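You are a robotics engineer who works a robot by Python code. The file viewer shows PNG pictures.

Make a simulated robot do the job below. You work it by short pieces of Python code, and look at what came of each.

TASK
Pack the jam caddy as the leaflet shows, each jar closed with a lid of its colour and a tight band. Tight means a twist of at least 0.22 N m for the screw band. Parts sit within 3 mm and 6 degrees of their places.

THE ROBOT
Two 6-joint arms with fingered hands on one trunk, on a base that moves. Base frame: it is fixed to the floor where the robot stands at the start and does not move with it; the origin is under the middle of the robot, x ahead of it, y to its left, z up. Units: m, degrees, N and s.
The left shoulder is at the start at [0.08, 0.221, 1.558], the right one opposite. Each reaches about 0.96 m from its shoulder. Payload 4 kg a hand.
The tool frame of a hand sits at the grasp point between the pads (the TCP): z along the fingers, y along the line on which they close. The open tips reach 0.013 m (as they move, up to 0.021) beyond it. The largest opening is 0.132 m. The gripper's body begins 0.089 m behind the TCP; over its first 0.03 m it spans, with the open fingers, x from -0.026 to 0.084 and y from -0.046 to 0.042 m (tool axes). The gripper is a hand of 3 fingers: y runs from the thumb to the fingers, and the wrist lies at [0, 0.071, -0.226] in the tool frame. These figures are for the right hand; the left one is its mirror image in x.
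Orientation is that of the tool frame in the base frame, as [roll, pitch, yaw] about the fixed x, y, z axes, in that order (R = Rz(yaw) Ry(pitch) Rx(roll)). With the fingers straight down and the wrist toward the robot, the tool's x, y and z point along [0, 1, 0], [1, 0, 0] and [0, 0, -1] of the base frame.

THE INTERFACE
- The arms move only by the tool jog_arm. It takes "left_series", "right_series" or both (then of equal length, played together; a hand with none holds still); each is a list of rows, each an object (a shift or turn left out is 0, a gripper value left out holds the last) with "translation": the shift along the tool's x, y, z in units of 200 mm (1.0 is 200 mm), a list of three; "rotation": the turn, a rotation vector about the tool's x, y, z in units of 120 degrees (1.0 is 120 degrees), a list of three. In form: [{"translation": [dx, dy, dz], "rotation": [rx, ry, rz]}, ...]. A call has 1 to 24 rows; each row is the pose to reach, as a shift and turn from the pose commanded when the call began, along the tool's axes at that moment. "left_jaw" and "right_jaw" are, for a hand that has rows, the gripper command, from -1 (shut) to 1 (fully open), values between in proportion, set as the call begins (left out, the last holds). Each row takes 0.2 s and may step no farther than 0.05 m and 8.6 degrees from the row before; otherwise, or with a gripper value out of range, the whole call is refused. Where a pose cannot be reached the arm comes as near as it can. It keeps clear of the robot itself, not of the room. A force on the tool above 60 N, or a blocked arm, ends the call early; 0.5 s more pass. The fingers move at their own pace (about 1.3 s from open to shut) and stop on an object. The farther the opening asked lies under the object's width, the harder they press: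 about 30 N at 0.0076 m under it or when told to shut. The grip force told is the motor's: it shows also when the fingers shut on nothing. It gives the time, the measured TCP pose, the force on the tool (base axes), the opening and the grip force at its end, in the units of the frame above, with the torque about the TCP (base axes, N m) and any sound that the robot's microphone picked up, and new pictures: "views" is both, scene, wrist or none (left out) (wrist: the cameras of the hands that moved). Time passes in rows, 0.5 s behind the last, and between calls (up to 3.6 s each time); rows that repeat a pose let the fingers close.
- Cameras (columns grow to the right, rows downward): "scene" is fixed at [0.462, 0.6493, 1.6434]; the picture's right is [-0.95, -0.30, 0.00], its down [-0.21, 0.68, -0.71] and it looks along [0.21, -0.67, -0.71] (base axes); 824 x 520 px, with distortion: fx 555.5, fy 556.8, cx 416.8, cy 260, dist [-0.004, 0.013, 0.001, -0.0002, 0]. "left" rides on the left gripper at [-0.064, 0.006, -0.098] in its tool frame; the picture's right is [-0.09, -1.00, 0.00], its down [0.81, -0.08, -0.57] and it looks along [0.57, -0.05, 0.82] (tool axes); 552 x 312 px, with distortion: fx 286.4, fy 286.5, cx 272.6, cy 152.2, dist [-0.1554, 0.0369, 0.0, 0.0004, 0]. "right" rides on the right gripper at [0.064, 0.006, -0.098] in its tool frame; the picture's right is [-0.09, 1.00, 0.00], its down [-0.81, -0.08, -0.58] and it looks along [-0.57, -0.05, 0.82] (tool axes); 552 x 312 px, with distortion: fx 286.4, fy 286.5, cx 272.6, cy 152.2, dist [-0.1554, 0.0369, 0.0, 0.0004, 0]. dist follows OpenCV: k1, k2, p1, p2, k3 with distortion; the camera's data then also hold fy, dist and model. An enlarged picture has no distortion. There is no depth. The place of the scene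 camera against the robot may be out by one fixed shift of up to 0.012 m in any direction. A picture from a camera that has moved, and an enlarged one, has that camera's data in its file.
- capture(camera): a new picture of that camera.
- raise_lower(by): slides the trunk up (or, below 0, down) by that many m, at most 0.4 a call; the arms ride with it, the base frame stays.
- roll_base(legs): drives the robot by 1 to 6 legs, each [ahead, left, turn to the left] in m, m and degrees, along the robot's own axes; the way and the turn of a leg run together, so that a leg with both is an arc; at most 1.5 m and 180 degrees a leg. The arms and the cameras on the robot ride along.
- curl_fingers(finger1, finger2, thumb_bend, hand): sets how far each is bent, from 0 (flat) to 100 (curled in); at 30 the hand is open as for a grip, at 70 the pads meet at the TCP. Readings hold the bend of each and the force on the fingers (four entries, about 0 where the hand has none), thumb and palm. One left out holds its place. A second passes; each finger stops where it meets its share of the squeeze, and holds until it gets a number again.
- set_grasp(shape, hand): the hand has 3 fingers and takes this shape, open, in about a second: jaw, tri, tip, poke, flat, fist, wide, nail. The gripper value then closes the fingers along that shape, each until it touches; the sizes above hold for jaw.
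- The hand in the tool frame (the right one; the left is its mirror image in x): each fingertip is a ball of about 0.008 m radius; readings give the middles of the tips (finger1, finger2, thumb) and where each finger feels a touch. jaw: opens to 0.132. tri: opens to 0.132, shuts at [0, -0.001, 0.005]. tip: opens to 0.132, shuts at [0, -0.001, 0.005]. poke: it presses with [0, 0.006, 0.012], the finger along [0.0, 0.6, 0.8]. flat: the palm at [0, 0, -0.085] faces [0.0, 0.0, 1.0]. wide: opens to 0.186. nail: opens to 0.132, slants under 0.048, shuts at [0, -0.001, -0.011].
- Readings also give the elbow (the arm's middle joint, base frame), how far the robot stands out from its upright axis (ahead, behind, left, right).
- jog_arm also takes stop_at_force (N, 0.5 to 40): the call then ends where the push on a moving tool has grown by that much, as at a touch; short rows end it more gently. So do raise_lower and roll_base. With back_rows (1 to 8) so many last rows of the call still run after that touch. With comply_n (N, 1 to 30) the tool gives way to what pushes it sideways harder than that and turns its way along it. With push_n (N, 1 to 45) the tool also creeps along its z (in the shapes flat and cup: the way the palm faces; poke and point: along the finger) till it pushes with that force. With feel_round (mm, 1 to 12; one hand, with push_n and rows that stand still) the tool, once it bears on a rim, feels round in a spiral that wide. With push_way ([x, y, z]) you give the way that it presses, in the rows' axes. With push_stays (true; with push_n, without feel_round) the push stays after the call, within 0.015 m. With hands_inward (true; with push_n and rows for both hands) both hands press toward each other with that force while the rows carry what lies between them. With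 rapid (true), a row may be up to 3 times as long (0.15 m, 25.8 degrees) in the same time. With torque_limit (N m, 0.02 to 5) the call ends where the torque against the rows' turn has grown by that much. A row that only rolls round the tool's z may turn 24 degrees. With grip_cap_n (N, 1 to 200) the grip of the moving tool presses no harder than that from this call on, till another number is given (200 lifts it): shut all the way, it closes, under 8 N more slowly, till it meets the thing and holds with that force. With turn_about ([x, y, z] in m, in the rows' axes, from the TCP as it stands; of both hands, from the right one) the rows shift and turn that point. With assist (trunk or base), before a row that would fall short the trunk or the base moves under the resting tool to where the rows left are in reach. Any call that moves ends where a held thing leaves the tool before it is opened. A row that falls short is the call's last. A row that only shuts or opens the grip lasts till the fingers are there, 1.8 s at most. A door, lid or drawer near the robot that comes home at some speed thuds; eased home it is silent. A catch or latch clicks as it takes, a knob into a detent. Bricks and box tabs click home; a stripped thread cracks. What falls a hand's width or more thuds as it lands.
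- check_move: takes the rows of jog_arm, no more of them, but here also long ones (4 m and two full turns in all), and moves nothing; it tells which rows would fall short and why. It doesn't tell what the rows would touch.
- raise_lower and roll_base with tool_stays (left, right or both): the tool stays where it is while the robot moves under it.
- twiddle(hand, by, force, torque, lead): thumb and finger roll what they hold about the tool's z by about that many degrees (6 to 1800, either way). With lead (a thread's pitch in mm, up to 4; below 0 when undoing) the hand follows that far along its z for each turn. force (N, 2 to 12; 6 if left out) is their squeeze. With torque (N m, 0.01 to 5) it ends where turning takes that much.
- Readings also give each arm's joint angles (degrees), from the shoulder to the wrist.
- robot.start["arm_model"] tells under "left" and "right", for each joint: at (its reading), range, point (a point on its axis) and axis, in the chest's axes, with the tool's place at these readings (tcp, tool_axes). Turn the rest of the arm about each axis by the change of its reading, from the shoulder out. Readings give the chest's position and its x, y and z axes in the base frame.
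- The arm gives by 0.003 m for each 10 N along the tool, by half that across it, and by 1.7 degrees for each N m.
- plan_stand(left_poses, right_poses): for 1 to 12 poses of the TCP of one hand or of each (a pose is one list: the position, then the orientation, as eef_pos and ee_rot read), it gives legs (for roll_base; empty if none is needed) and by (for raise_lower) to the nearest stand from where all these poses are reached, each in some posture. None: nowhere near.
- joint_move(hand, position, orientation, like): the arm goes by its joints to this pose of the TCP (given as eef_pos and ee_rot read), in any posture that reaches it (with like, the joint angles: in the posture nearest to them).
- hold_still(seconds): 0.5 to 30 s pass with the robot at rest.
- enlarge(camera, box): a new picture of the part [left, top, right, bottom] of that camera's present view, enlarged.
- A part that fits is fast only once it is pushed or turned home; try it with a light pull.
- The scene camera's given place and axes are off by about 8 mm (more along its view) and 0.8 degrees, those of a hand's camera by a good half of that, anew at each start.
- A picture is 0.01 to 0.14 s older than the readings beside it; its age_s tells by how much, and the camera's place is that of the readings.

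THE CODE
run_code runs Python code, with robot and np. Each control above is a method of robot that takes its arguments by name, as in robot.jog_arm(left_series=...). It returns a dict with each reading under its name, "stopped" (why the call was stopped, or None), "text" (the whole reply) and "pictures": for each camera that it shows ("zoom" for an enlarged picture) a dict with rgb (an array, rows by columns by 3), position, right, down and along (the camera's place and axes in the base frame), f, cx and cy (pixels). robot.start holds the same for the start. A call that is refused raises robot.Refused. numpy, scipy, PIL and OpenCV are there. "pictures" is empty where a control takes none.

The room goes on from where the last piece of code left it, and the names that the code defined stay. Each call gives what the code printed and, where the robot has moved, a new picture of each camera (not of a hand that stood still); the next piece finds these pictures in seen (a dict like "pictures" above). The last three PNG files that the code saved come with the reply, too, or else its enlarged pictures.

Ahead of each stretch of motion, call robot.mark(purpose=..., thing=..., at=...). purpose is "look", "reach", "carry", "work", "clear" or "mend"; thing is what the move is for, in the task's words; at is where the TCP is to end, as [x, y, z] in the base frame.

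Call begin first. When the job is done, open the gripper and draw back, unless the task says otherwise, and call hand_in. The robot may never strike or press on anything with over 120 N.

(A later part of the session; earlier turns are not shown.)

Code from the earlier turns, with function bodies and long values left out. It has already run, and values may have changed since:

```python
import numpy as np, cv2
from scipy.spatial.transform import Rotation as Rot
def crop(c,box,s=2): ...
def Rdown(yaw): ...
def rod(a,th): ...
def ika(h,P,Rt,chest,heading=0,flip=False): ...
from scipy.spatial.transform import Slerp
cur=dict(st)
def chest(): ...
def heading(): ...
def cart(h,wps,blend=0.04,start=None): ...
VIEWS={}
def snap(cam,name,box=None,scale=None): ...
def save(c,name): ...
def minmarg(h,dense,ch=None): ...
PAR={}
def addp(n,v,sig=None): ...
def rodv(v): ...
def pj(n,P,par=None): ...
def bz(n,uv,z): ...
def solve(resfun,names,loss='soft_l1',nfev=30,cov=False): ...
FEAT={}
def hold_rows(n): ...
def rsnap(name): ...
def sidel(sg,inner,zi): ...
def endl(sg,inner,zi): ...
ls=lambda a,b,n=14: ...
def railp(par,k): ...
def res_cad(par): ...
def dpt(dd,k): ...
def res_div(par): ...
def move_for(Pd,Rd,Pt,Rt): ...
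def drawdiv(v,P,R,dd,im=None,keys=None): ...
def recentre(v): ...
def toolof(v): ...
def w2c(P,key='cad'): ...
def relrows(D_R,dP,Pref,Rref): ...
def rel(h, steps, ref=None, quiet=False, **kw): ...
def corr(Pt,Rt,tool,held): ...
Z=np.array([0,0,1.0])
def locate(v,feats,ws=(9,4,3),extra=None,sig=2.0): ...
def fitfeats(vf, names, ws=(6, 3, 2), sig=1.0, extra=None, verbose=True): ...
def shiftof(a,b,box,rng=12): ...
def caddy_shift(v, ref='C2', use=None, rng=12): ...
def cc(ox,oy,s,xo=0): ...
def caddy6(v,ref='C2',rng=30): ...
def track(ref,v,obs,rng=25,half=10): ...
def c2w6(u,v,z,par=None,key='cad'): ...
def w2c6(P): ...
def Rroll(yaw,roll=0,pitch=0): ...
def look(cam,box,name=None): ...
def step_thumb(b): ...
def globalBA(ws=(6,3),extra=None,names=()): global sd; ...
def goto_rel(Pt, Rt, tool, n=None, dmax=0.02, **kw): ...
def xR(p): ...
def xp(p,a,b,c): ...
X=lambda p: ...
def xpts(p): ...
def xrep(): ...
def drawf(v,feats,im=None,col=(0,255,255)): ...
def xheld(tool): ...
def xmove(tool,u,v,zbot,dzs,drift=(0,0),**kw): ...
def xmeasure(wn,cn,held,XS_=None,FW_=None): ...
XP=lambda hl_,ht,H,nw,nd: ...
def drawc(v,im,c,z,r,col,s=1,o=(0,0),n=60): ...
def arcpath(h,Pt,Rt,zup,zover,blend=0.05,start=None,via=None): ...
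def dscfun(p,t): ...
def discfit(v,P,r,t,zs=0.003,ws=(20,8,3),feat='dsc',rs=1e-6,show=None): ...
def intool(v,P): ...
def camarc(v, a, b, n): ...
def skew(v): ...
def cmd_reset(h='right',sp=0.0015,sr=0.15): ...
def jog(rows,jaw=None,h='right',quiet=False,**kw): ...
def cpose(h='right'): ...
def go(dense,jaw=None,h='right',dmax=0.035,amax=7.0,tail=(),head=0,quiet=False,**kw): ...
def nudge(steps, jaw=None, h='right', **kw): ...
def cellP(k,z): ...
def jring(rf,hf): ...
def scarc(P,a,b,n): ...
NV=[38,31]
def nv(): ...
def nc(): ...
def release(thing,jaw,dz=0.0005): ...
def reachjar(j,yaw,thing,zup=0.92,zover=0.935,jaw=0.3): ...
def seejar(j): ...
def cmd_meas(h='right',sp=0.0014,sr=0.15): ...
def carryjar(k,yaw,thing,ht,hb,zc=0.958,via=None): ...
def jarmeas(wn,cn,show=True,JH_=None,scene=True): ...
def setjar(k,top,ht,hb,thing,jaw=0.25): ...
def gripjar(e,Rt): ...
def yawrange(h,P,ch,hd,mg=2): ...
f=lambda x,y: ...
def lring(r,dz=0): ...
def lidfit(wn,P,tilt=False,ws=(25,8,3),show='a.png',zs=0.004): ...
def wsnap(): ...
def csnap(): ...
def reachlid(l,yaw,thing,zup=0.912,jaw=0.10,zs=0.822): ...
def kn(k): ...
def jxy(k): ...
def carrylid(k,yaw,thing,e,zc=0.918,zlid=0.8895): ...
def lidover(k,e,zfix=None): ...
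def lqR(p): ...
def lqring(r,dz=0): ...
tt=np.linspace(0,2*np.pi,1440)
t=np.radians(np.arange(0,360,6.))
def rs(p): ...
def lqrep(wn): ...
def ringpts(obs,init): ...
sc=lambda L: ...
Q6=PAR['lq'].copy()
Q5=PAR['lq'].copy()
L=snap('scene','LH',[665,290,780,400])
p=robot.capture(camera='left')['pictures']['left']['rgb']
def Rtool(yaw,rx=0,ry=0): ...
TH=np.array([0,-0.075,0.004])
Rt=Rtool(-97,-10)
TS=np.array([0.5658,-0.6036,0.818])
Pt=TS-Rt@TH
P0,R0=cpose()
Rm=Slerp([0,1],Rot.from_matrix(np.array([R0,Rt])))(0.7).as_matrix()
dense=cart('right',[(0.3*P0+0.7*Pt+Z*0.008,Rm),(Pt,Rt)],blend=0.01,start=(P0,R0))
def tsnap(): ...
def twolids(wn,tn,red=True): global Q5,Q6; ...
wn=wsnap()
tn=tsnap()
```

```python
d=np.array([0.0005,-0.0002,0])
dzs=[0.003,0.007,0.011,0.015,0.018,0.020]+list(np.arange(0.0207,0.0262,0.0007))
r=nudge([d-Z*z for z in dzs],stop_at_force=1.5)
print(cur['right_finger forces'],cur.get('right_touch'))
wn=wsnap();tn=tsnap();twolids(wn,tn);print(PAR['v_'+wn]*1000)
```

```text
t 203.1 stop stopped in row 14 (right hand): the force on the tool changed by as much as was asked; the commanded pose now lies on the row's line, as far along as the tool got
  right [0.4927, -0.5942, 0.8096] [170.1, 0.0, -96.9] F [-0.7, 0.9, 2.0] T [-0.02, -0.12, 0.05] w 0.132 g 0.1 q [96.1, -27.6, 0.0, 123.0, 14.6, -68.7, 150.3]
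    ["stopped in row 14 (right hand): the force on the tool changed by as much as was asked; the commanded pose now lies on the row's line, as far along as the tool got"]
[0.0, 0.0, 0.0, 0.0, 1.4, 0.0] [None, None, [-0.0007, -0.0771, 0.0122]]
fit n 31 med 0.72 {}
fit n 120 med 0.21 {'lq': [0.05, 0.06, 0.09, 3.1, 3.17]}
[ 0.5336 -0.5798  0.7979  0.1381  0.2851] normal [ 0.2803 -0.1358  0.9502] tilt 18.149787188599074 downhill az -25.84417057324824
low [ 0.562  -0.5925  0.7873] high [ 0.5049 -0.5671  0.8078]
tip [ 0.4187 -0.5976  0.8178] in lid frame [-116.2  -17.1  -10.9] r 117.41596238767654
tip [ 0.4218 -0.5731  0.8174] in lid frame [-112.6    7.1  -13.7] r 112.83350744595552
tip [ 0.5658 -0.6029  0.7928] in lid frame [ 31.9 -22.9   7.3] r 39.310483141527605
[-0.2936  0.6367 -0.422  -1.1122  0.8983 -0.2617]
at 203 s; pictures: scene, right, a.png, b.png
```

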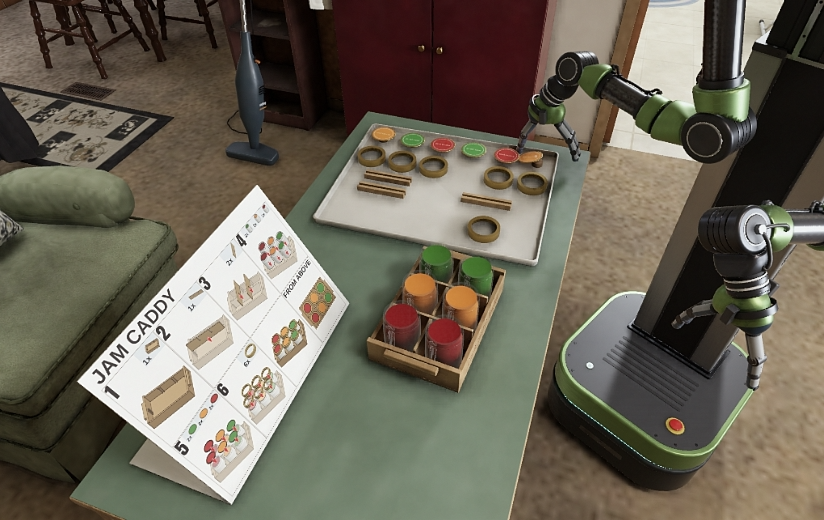

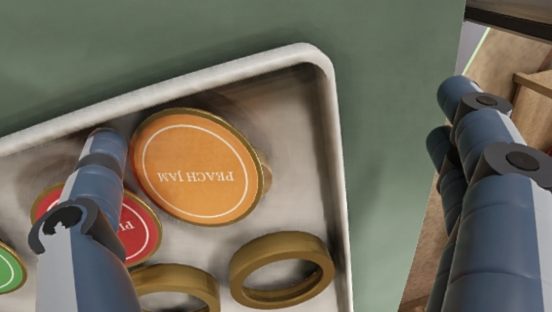

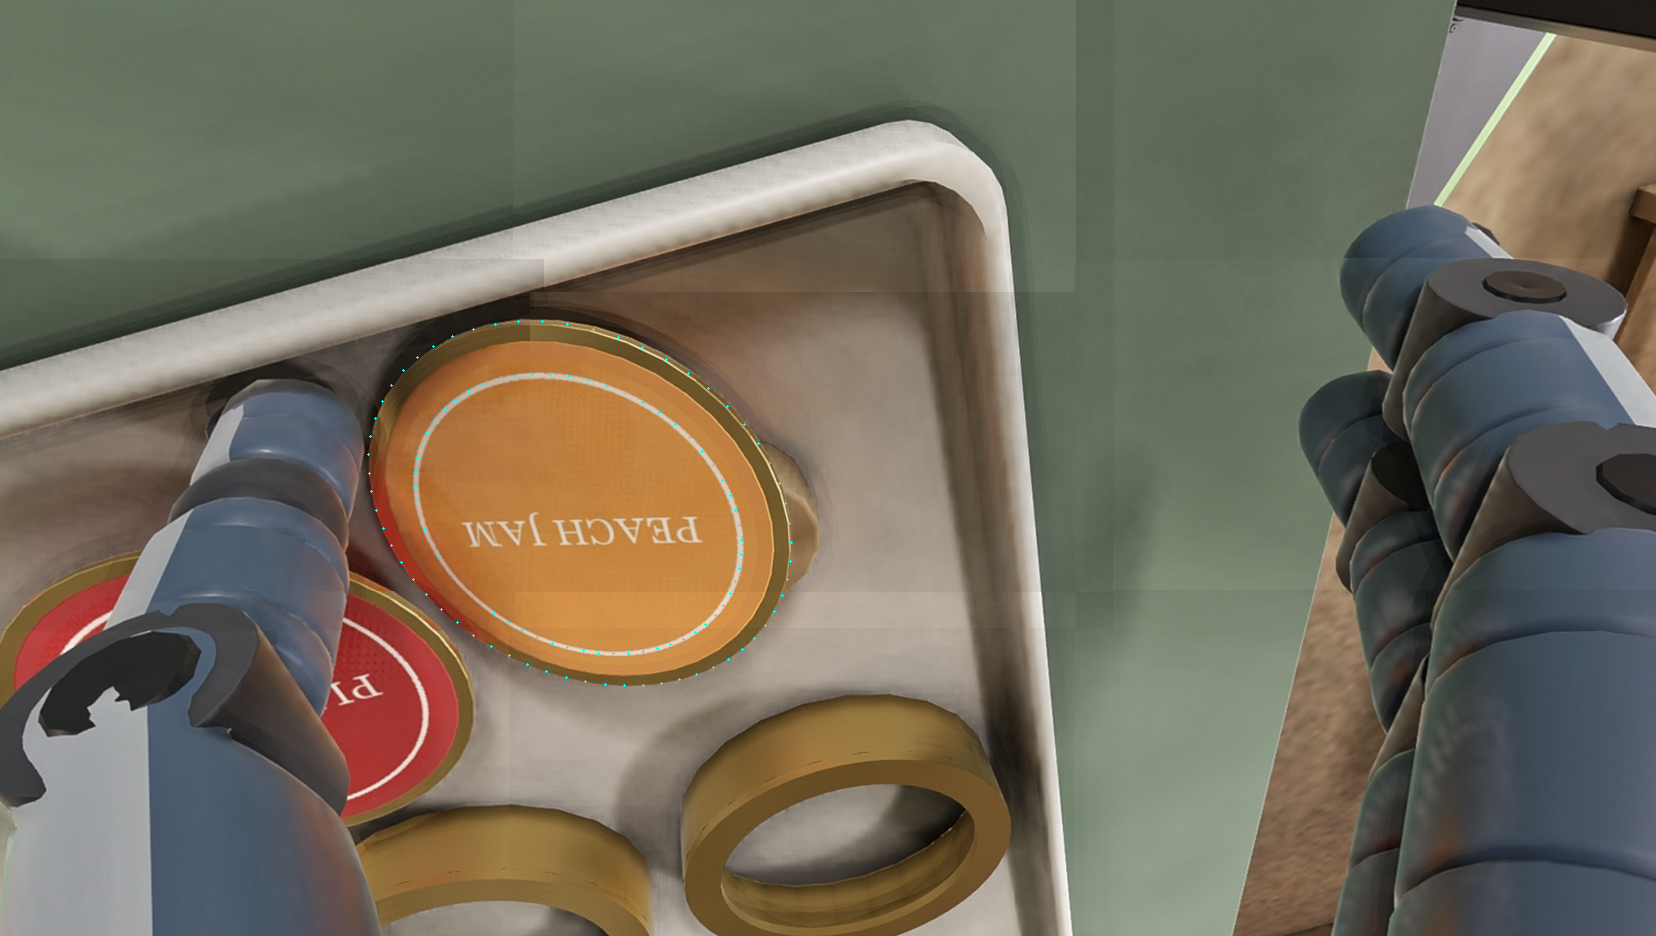

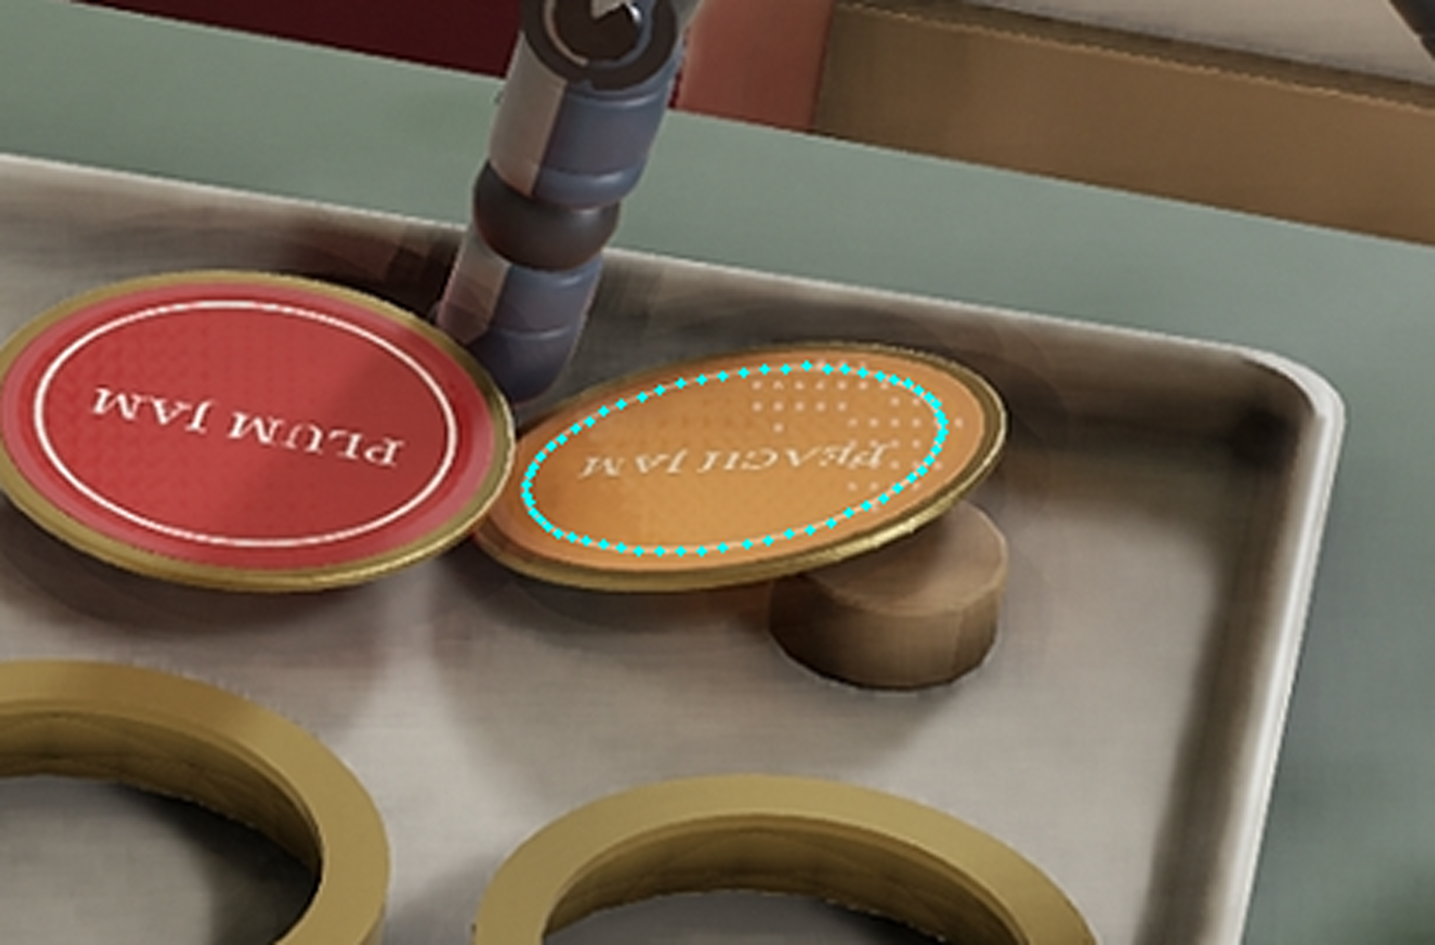

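```python
def az(a): return np.array([np.cos(np.radians(a)),np.sin(np.radians(a)),0])
r=nudge([az(145)*s+Z*0.0002 for s in np.linspace(0.0015,0.013,7)],stop_at_force=4)
print(cur['right_finger forces'],cur.get('right_touch'))
Q6=Q6+np.r_[az(145)*0.011+Z*0.002,0.04,0.06]
wn=wsnap();tn=tsnap();twolids(wn,tn);print(PAR['v_'+wn]*1000)
```

```text
t 205.2 stop None
  right [0.4823, -0.5878, 0.8101] [170.0, 0.0, -97.0] F [0.6, -0.8, 1.0] T [-0.05, -0.05, -0.03] w 0.1314 g 0.2 q [95.8, -29.7, 0.0, 124.3, 14.4, -67.9, 150.4]
[0.0, 0.0, 0.1, 0.0, 0.6, 0.1] [None, None, [0.0001, -0.0759, 0.0121]]
fit n 17 med 0.71 {}
fit n 80 med 0.67 {'lq': [0.08, 0.12, 0.11, 4.71, 4.47]}
[ 0.5256 -0.5741  0.8003  0.1923  0.2459] normal [ 0.242  -0.1892  0.9517] tilt 17.886556347243104 downhill az -38.01797379981406
low [ 0.5508 -0.5924  0.7899] high [ 0.5001 -0.5557  0.81  ]
tip [ 0.4081 -0.5903  0.8186] in lid frame [-118.8  -15.2   -7.9] r 119.74798347278248
tip [ 0.4112 -0.5658  0.8182] in lid frame [-115.1    8.8  -12.2] r 115.41559140592109
tip [ 0.5551 -0.5959  0.7935] in lid frame [ 29.8 -22.    4.8] r 37.045862147068064
[ 0.2797 -0.405  -0.1933  0.0702  0.9606 -0.7714]
at 205 s; pictures: scene, right, a.png, b.png
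```

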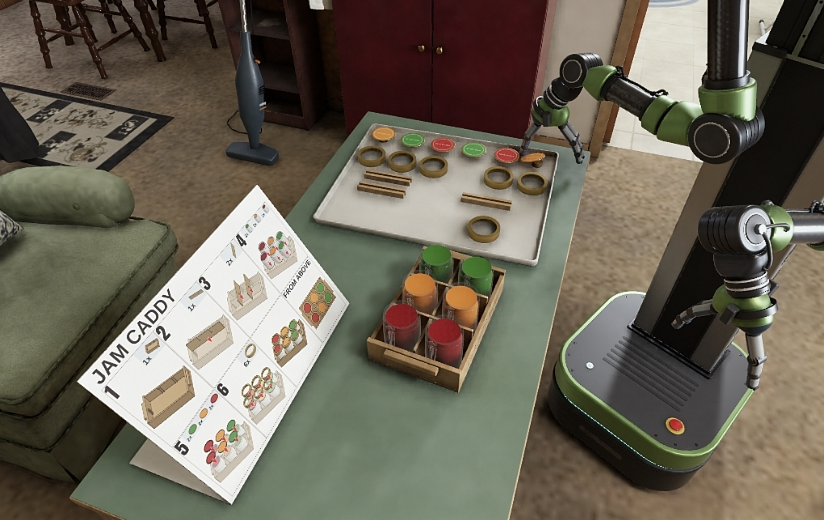

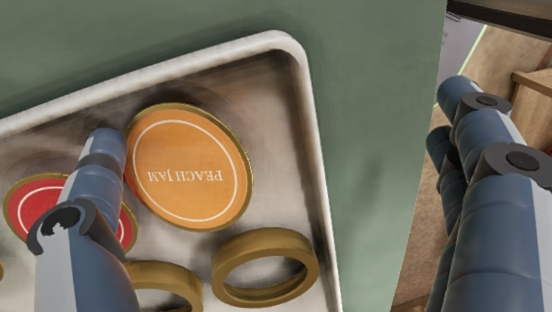

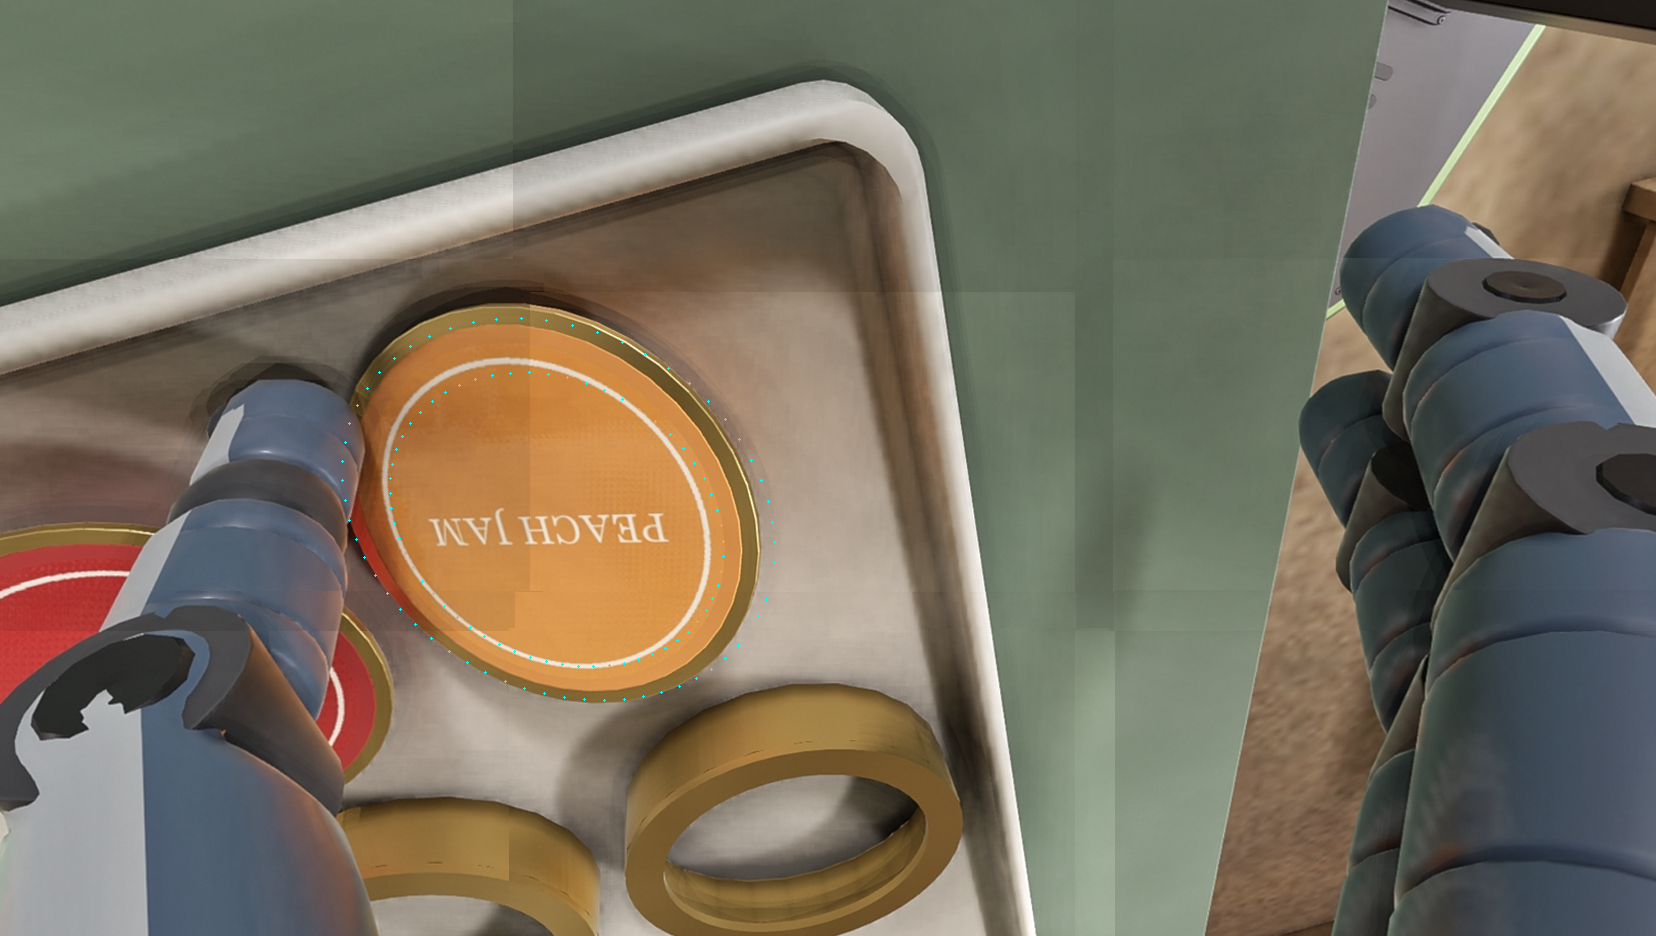

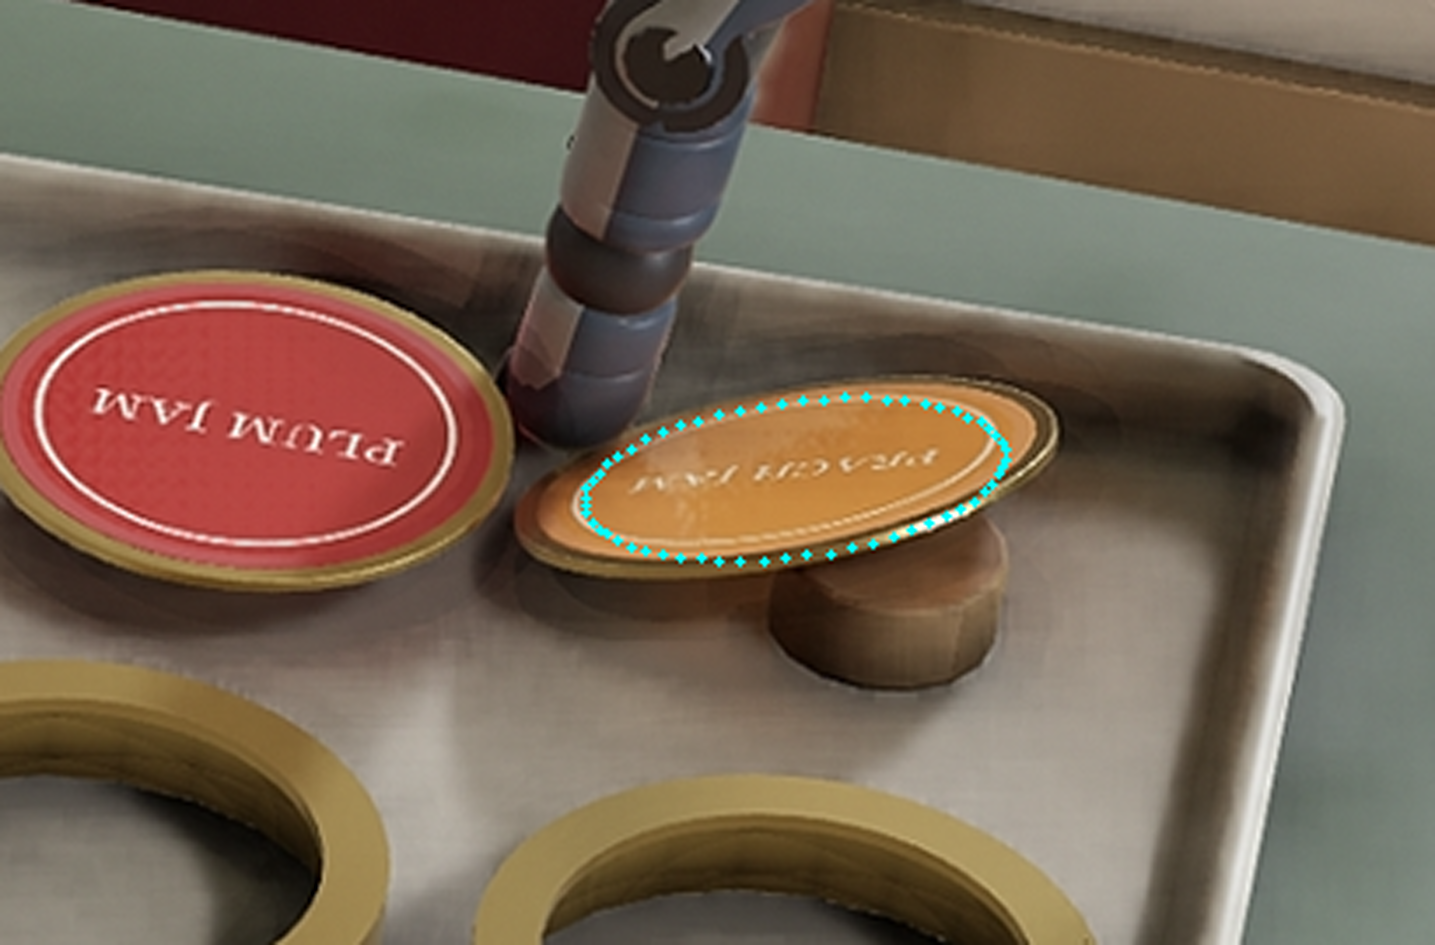

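```python
def twolids(wn,tn,red=True,ws=(24,14,8)):
    global Q5,Q6
    if red:
        addp('lq',Q5,[0.0005,0.0005,0.0003,0.003,0.003]);fitfeats({wn:{'Qw':t}},['v_'+wn],ws=(10,5,3),sig=2,verbose=False)
    addp('lq',Q6,[0.02,0.02,0.02,0.5,0.5]);fitfeats({wn:{'Qw':t}},['lq'],ws=ws,sig=8,verbose=False);fitfeats({wn:{'Qw':t}},['lq'],ws=(8,4),sig=2,verbose=False)
    fitfeats({wn:{'Qw':t},tn:{'Qw':t}},['lq'],ws=(3,2),sig=1.5);Q6=PAR['lq'].copy();lqrep(wn)
    a=drawf(wn,{'Qw':t,'Qo':t})[100:900,100:1100];b=cv2.resize(drawf(tn,{'Qw':t})[190:390,260:510],None,fx=4,fy=4,interpolation=cv2.INTER_CUBIC);save(np.hstack([a,b]),'a.png')
twolids(wn,tn,red=False)
print([bz(tn,(150+x/3.5,150+y/3.5),0.785) for x,y in [(905,688),(770,625),(997,632)]])
```

```text
fit n 78 med 0.52 {'lq': [0.07, 0.08, 0.12, 4.64, 4.34]}
[ 0.5219 -0.5803  0.8097  0.156   0.3251] normal [ 0.3181 -0.1527  0.9357] tilt 20.659795096016026 downhill az -25.642513886728523
low [ 0.55   -0.5927  0.7977] high [ 0.4937 -0.5678  0.8209]
tip [ 0.4081 -0.5903  0.8186] in lid frame [-111.   -11.4  -26.3] r 111.61616902024579
tip [ 0.4112 -0.5658  0.8182] in lid frame [-107.3   12.8  -29.5] r 108.08740593950284
tip [ 0.5551 -0.5959  0.7935] in lid frame [ 36.2 -17.   -2.2] r 40.02442634984168
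[array([ 0.5069, -0.5563,  0.785 ]), array([ 0.5248, -0.5645,  0.785 ]), array([ 0.4978, -0.571 ,  0.785 ])]
at 205 s; pictures: a.png
```

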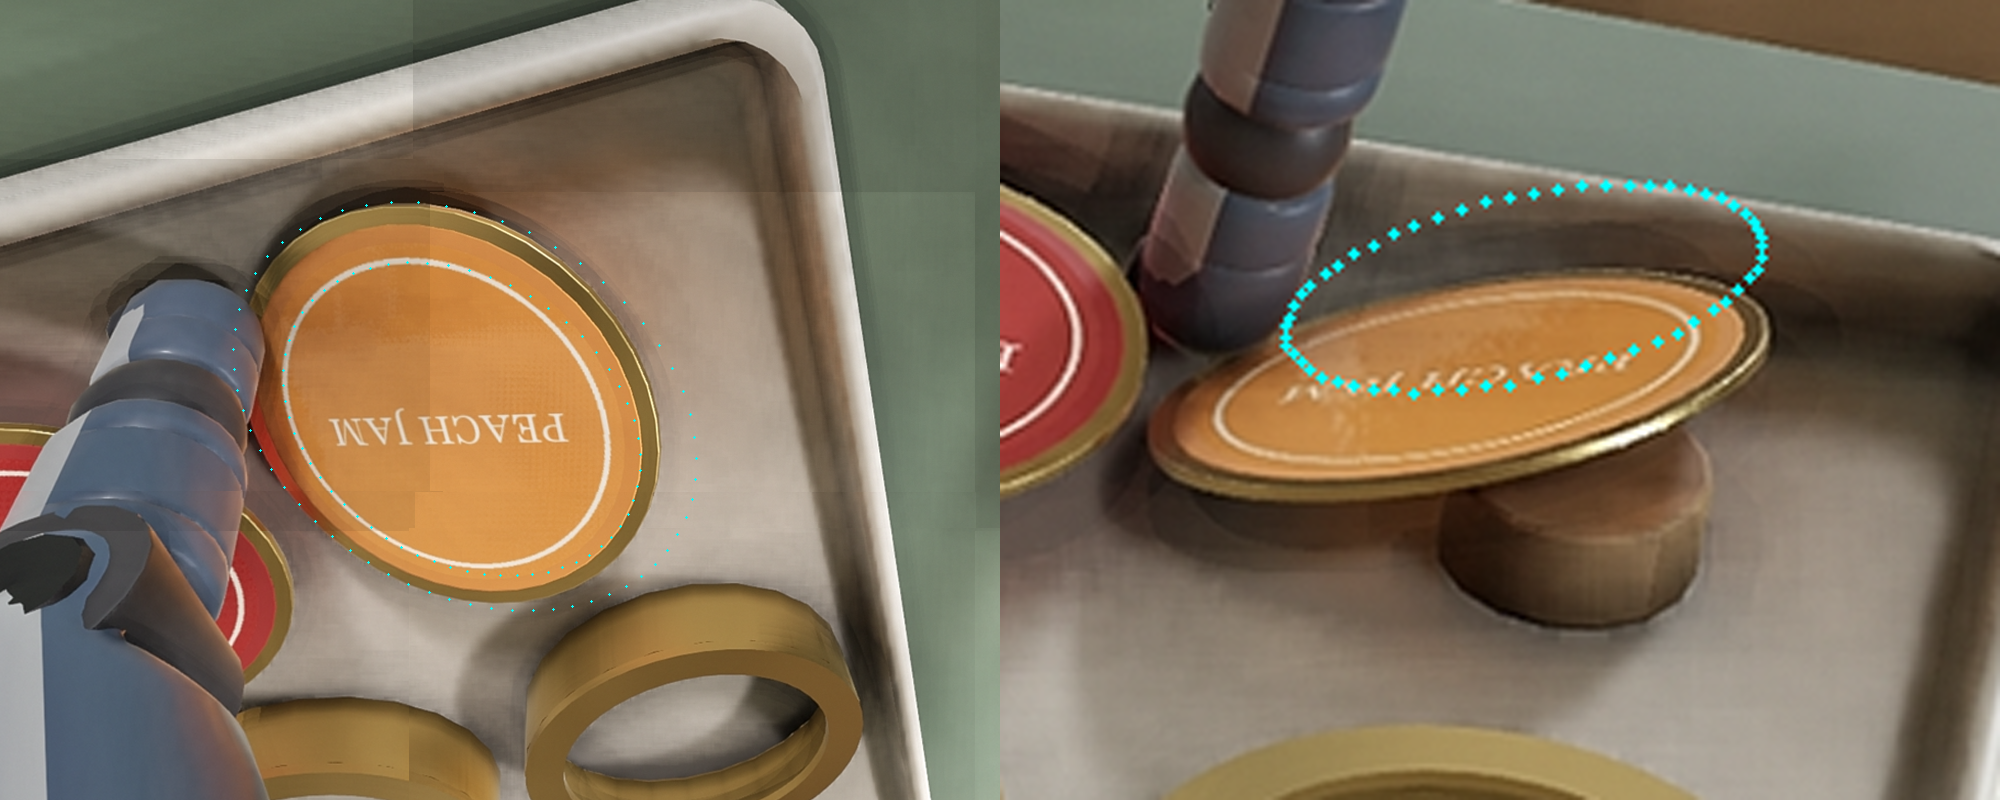

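```python
from scipy import ndimage as ndi
def findring(v,near,rmin=70,thr=18,k=21):
    im=VIEWS[v]['rgb'];m=im.min(2);top=m.astype(int)-cv2.medianBlur(m,k)
    best=None
    for th in (thr,thr*0.6,thr*1.6):
        lab,n=ndi.label(top>th,np.ones((3,3)))
        for i,s in enumerate(ndi.find_objects(lab)):
            if max(s[0].stop-s[0].start,s[1].stop-s[1].start)<1.5*rmin: continue
            ys,xs=np.nonzero(lab[s]==i+1);p=np.stack([xs+s[1].start,ys+s[0].start],1).astype(np.float32)
            if len(p)<100: continue
            (cx,cy),(a,b),an=cv2.fitEllipse(p);q=(p-[cx,cy])@rod([0,0,1],np.radians(an))[:2,:2]/[a/2,b/2]
            err=np.median(np.abs(np.hypot(*q.T)-1))*min(a,b)/2;ang=np.arctan2(q[:,1],q[:,0]);cov=len(np.unique(np.floor(ang/(np.pi/18))))/36
            dist=np.hypot(cx-near[0],cy-near[1])
            if err<2.5 and cov>0.55 and dist<120:
                sc_=cov-a*1e-3
                if best is None or sc_>best[0]: best=(sc_,p[np.argsort(ang)][::max(len(p)//60,1)],cov)
    return None if best is None else best[1]
def ringfit(v,init,sig=(0.02,0.02,0.02,0.5,0.5)):
    pts=findring(v,pj(v,init[:3]));assert pts is not None
    addp('lq',init,sig)
    def rs(p):
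        uv=pj(v,FEAT['Qw'][0](p,tt),p);i=np.argmin(np.linalg.norm(uv[None,:-1]-pts[:,None],axis=2),axis=1);d=uv[i+1]-uv[i];d/=np.linalg.norm(d,axis=1)[:,None]
        return (d[:,0]*(pts[:,1]-uv[i,1])-d[:,1]*(pts[:,0]-uv[i,0]))/2
    for i in range(3): solve(rs,['lq'],loss='linear',nfev=40)
    fitfeats({v:{'Qw':t}},['lq'],ws=(4,3),sig=1.5,verbose=False)
def twolids(wn,tn,red=True):
    global Q5,Q6
    if red:
        addp('lq',Q5,[0.0005,0.0005,0.0003,0.003,0.003]);fitfeats({wn:{'Qw':t}},['v_'+wn],ws=(10,5,3),sig=2,verbose=False)
    ringfit(wn,Q6)
    fitfeats({wn:{'Qw':t},tn:{'Qw':t}},['lq'],ws=(3,2),sig=1.5);Q6=PAR['lq'].copy();lqrep(wn)
    a=drawf(wn,{'Qw':t,'Qo':t})[100:900,100:1100];b=cv2.resize(drawf(tn,{'Qw':t})[190:390,260:510],None,fx=4,fy=4,interpolation=cv2.INTER_CUBIC);save(np.hstack([a,b]),'a.png')
Q6=np.array([0.526,-0.574,0.80,0.22,0.3]);twolids(wn,tn,red=False)
```

```text
fit n 109 med 0.26 {'lq': [0.05, 0.07, 0.09, 3.51, 3.36]}
[ 0.5269 -0.5761  0.8001  0.252   0.3122] normal [ 0.3039 -0.2453  0.9206] tilt 22.98900357098787 downhill az -38.908939740546
low [ 0.5513 -0.5937  0.7869] high [ 0.5022 -0.5583  0.8126]
tip [ 0.4081 -0.5903  0.8186] in lid frame [-119.3  -13.9  -15.5] r 120.08963576897204
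tip [ 0.4112 -0.5658  0.8182] in lid frame [-115.2    9.9  -21. ] r 115.65589647622383
tip [ 0.5551 -0.5959  0.7935] in lid frame [ 28.1 -19.7   7.4] r 34.36848642482038
at 205 s; pictures: a.png
```

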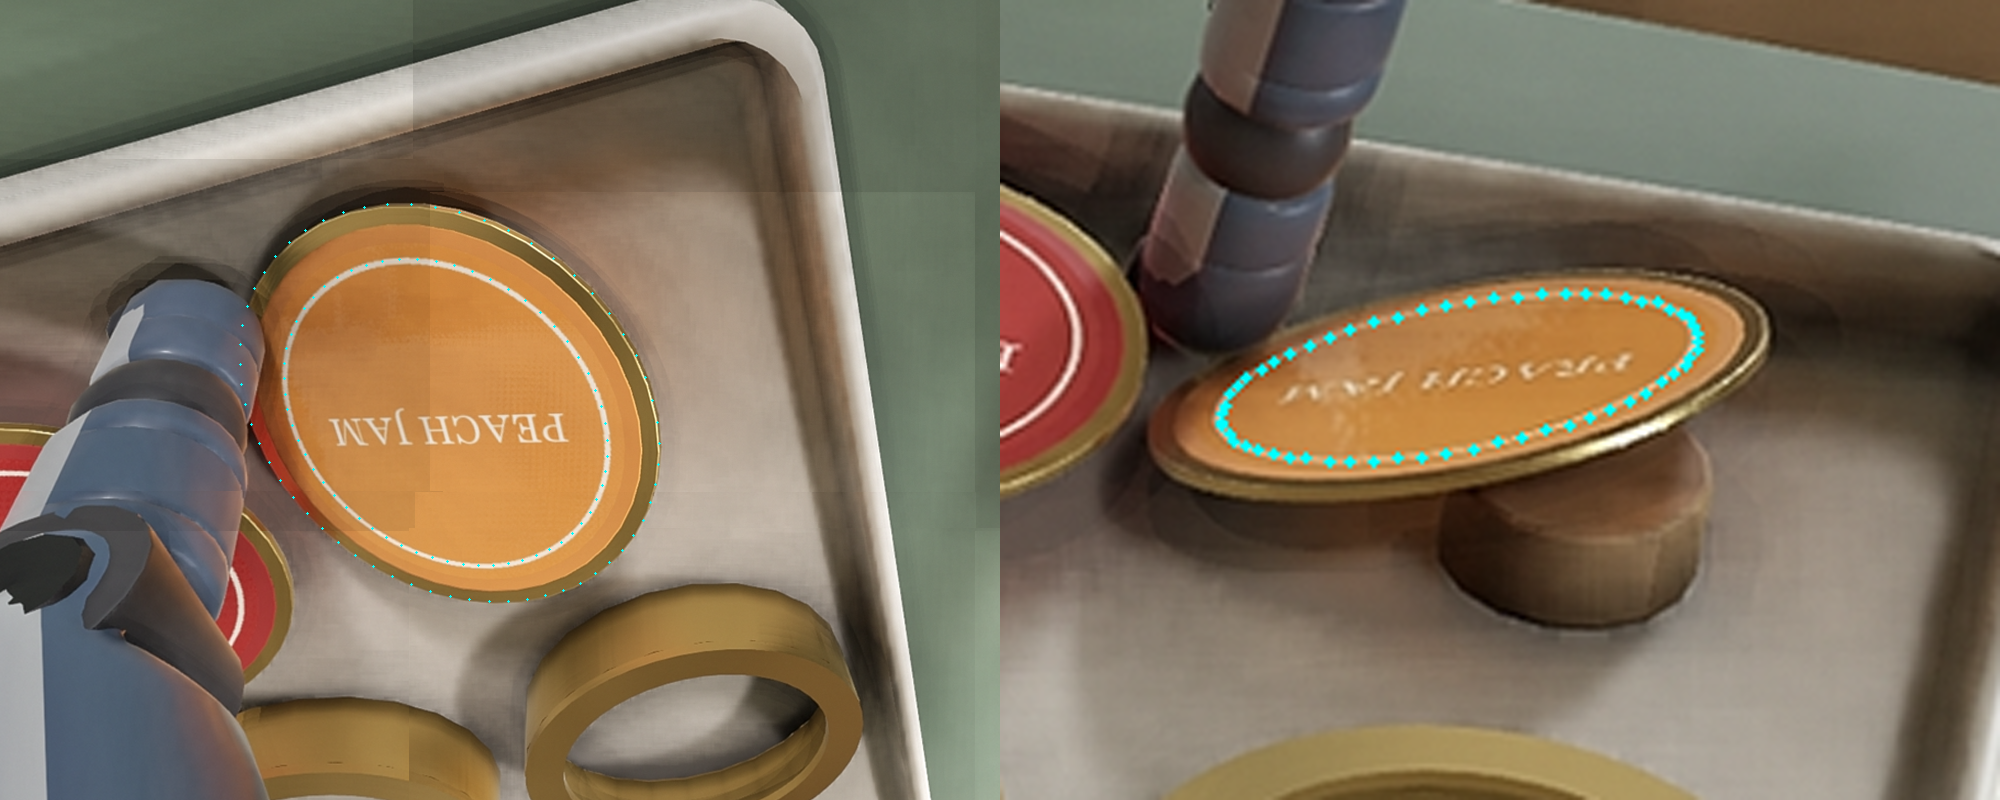

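```python
r=nudge([az(150)*s for s in np.linspace(0.0015,0.009,5)],stop_at_force=4)
print(cur['right_finger forces'],cur.get('right_touch'))
Q6=Q6+np.r_[az(150)*0.007+Z*0.003,0.06,0.08]
wn=wsnap();tn=tsnap();twolids(wn,tn,red=False);print(np.linalg.norm(Q6[:2]-[0.5113,-0.5678]))
```

```text
t 206.6 stop None
  right [0.4757, -0.5825, 0.8108] [170.3, 0.1, -97.0] F [0.6, -0.6, 2.2] T [-0.03, -0.2, -0.05] w 0.1318 g 0.0 q [96.1, -31.3, 0.0, 124.9, 14.7, -66.9, 149.9]
[0.1, 0.1, 0.0, 0.0, 2.5, 0.0] [None, None, [-0.0009, -0.0757, 0.0109]]
fit n 113 med 0.53 {'lq': [0.06, 0.08, 0.1, 3.41, 2.84]}
[ 0.5222 -0.5721  0.8041  0.3187  0.3911] normal [ 0.3747 -0.3054  0.8754] tilt 28.90476510093664 downhill az -39.17797163994331
low [ 0.5433 -0.5914  0.7878] high [ 0.5008 -0.5525  0.8196]
tip [ 0.4008 -0.5853  0.8186] in lid frame [-118.6  -15.5  -28.7] r 119.61494143304617
tip [ 0.4039 -0.5608  0.8183] in lid frame [-114.1    7.9  -35.4] r 114.35021106353089
tip [ 0.5478 -0.5907  0.794 ] in lid frame [ 26.4 -19.2   6.5] r 32.59642856834753
0.011699238646457602
at 207 s; pictures: scene, right, a.png
```

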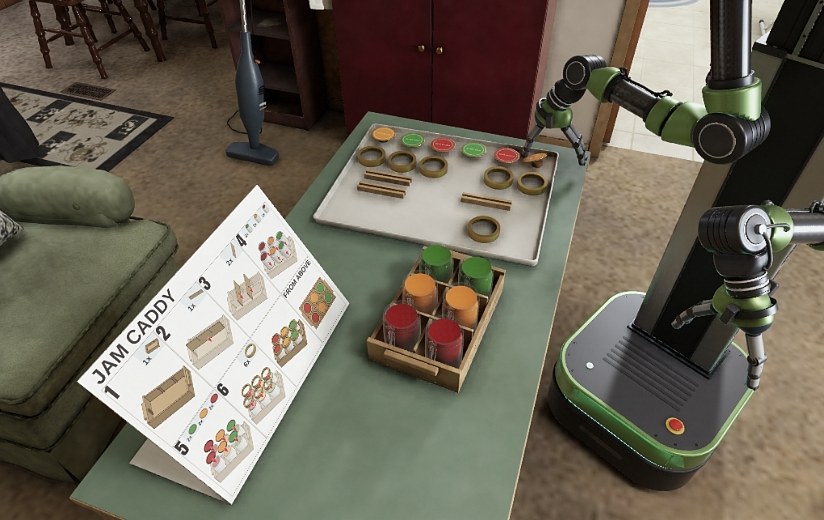

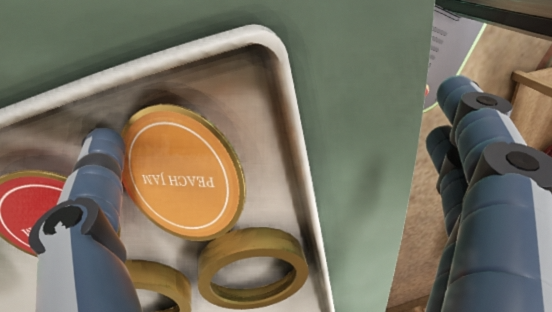

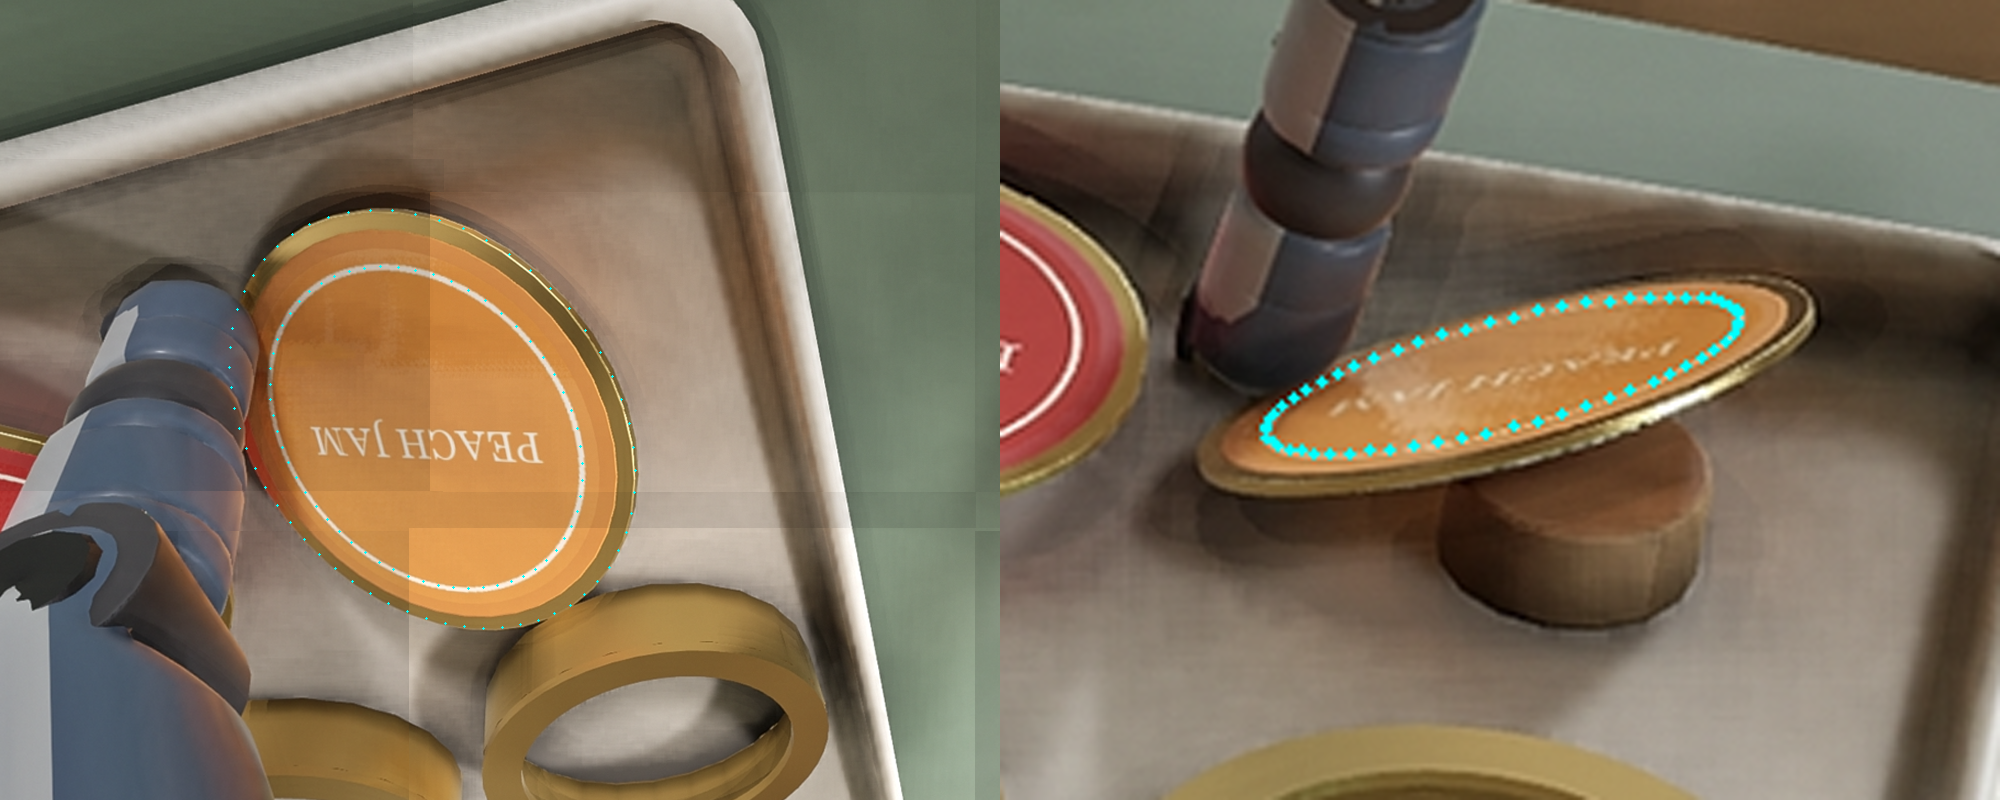

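```python
b=az(-35)
r=nudge([Z*u*0.001+b*k*0.001 for u,k in [(1,0),(2.5,0),(4,0.3),(5.5,0.8),(7,1.8),(8.2,3.2),(9,5),(9,7),(8,8.7),(7,9)]])
Q6=np.array([0.5185,-0.570,0.802,0,0])
wn=wsnap();tn=tsnap();twolids(wn,tn,red=False);print(np.linalg.norm(Q6[:2]-[0.5113,-0.5678]))
```

```text
t 209.0 stop None
  right [0.4807, -0.5889, 0.8174] [170.0, 0.0, -97.0] F [0.0, -0.1, 0.2] T [-0.02, 0.01, 0.03] w 0.1313 g 0.1 q [96.2, -29.8, 0.0, 125.3, 14.5, -69.1, 150.3]
fit n 91 med 0.26 {'lq': [0.06, 0.08, 0.11, 3.33, 4.39]}
[ 0.5179 -0.5715  0.8029 -0.0095  0.0019] normal [0.0019 0.0095 1.    ] tilt 0.5536797318975777 downhill az 78.65634938333062
low [ 0.5247 -0.5393  0.8022] high [ 0.511  -0.6037  0.8028]
tip [ 0.4063 -0.5916  0.8256] in lid frame [-111.6  -20.4   22.2] r 113.44122135857413
tip [ 0.4094 -0.5671  0.8252] in lid frame [-108.5    4.1   22.1] r 108.55960169370375
tip [ 0.5535 -0.5973  0.8005] in lid frame [ 35.6 -25.8  -2.6] r 43.973542276155904
0.007521346560192033
at 209 s; pictures: scene, right, a.png
```

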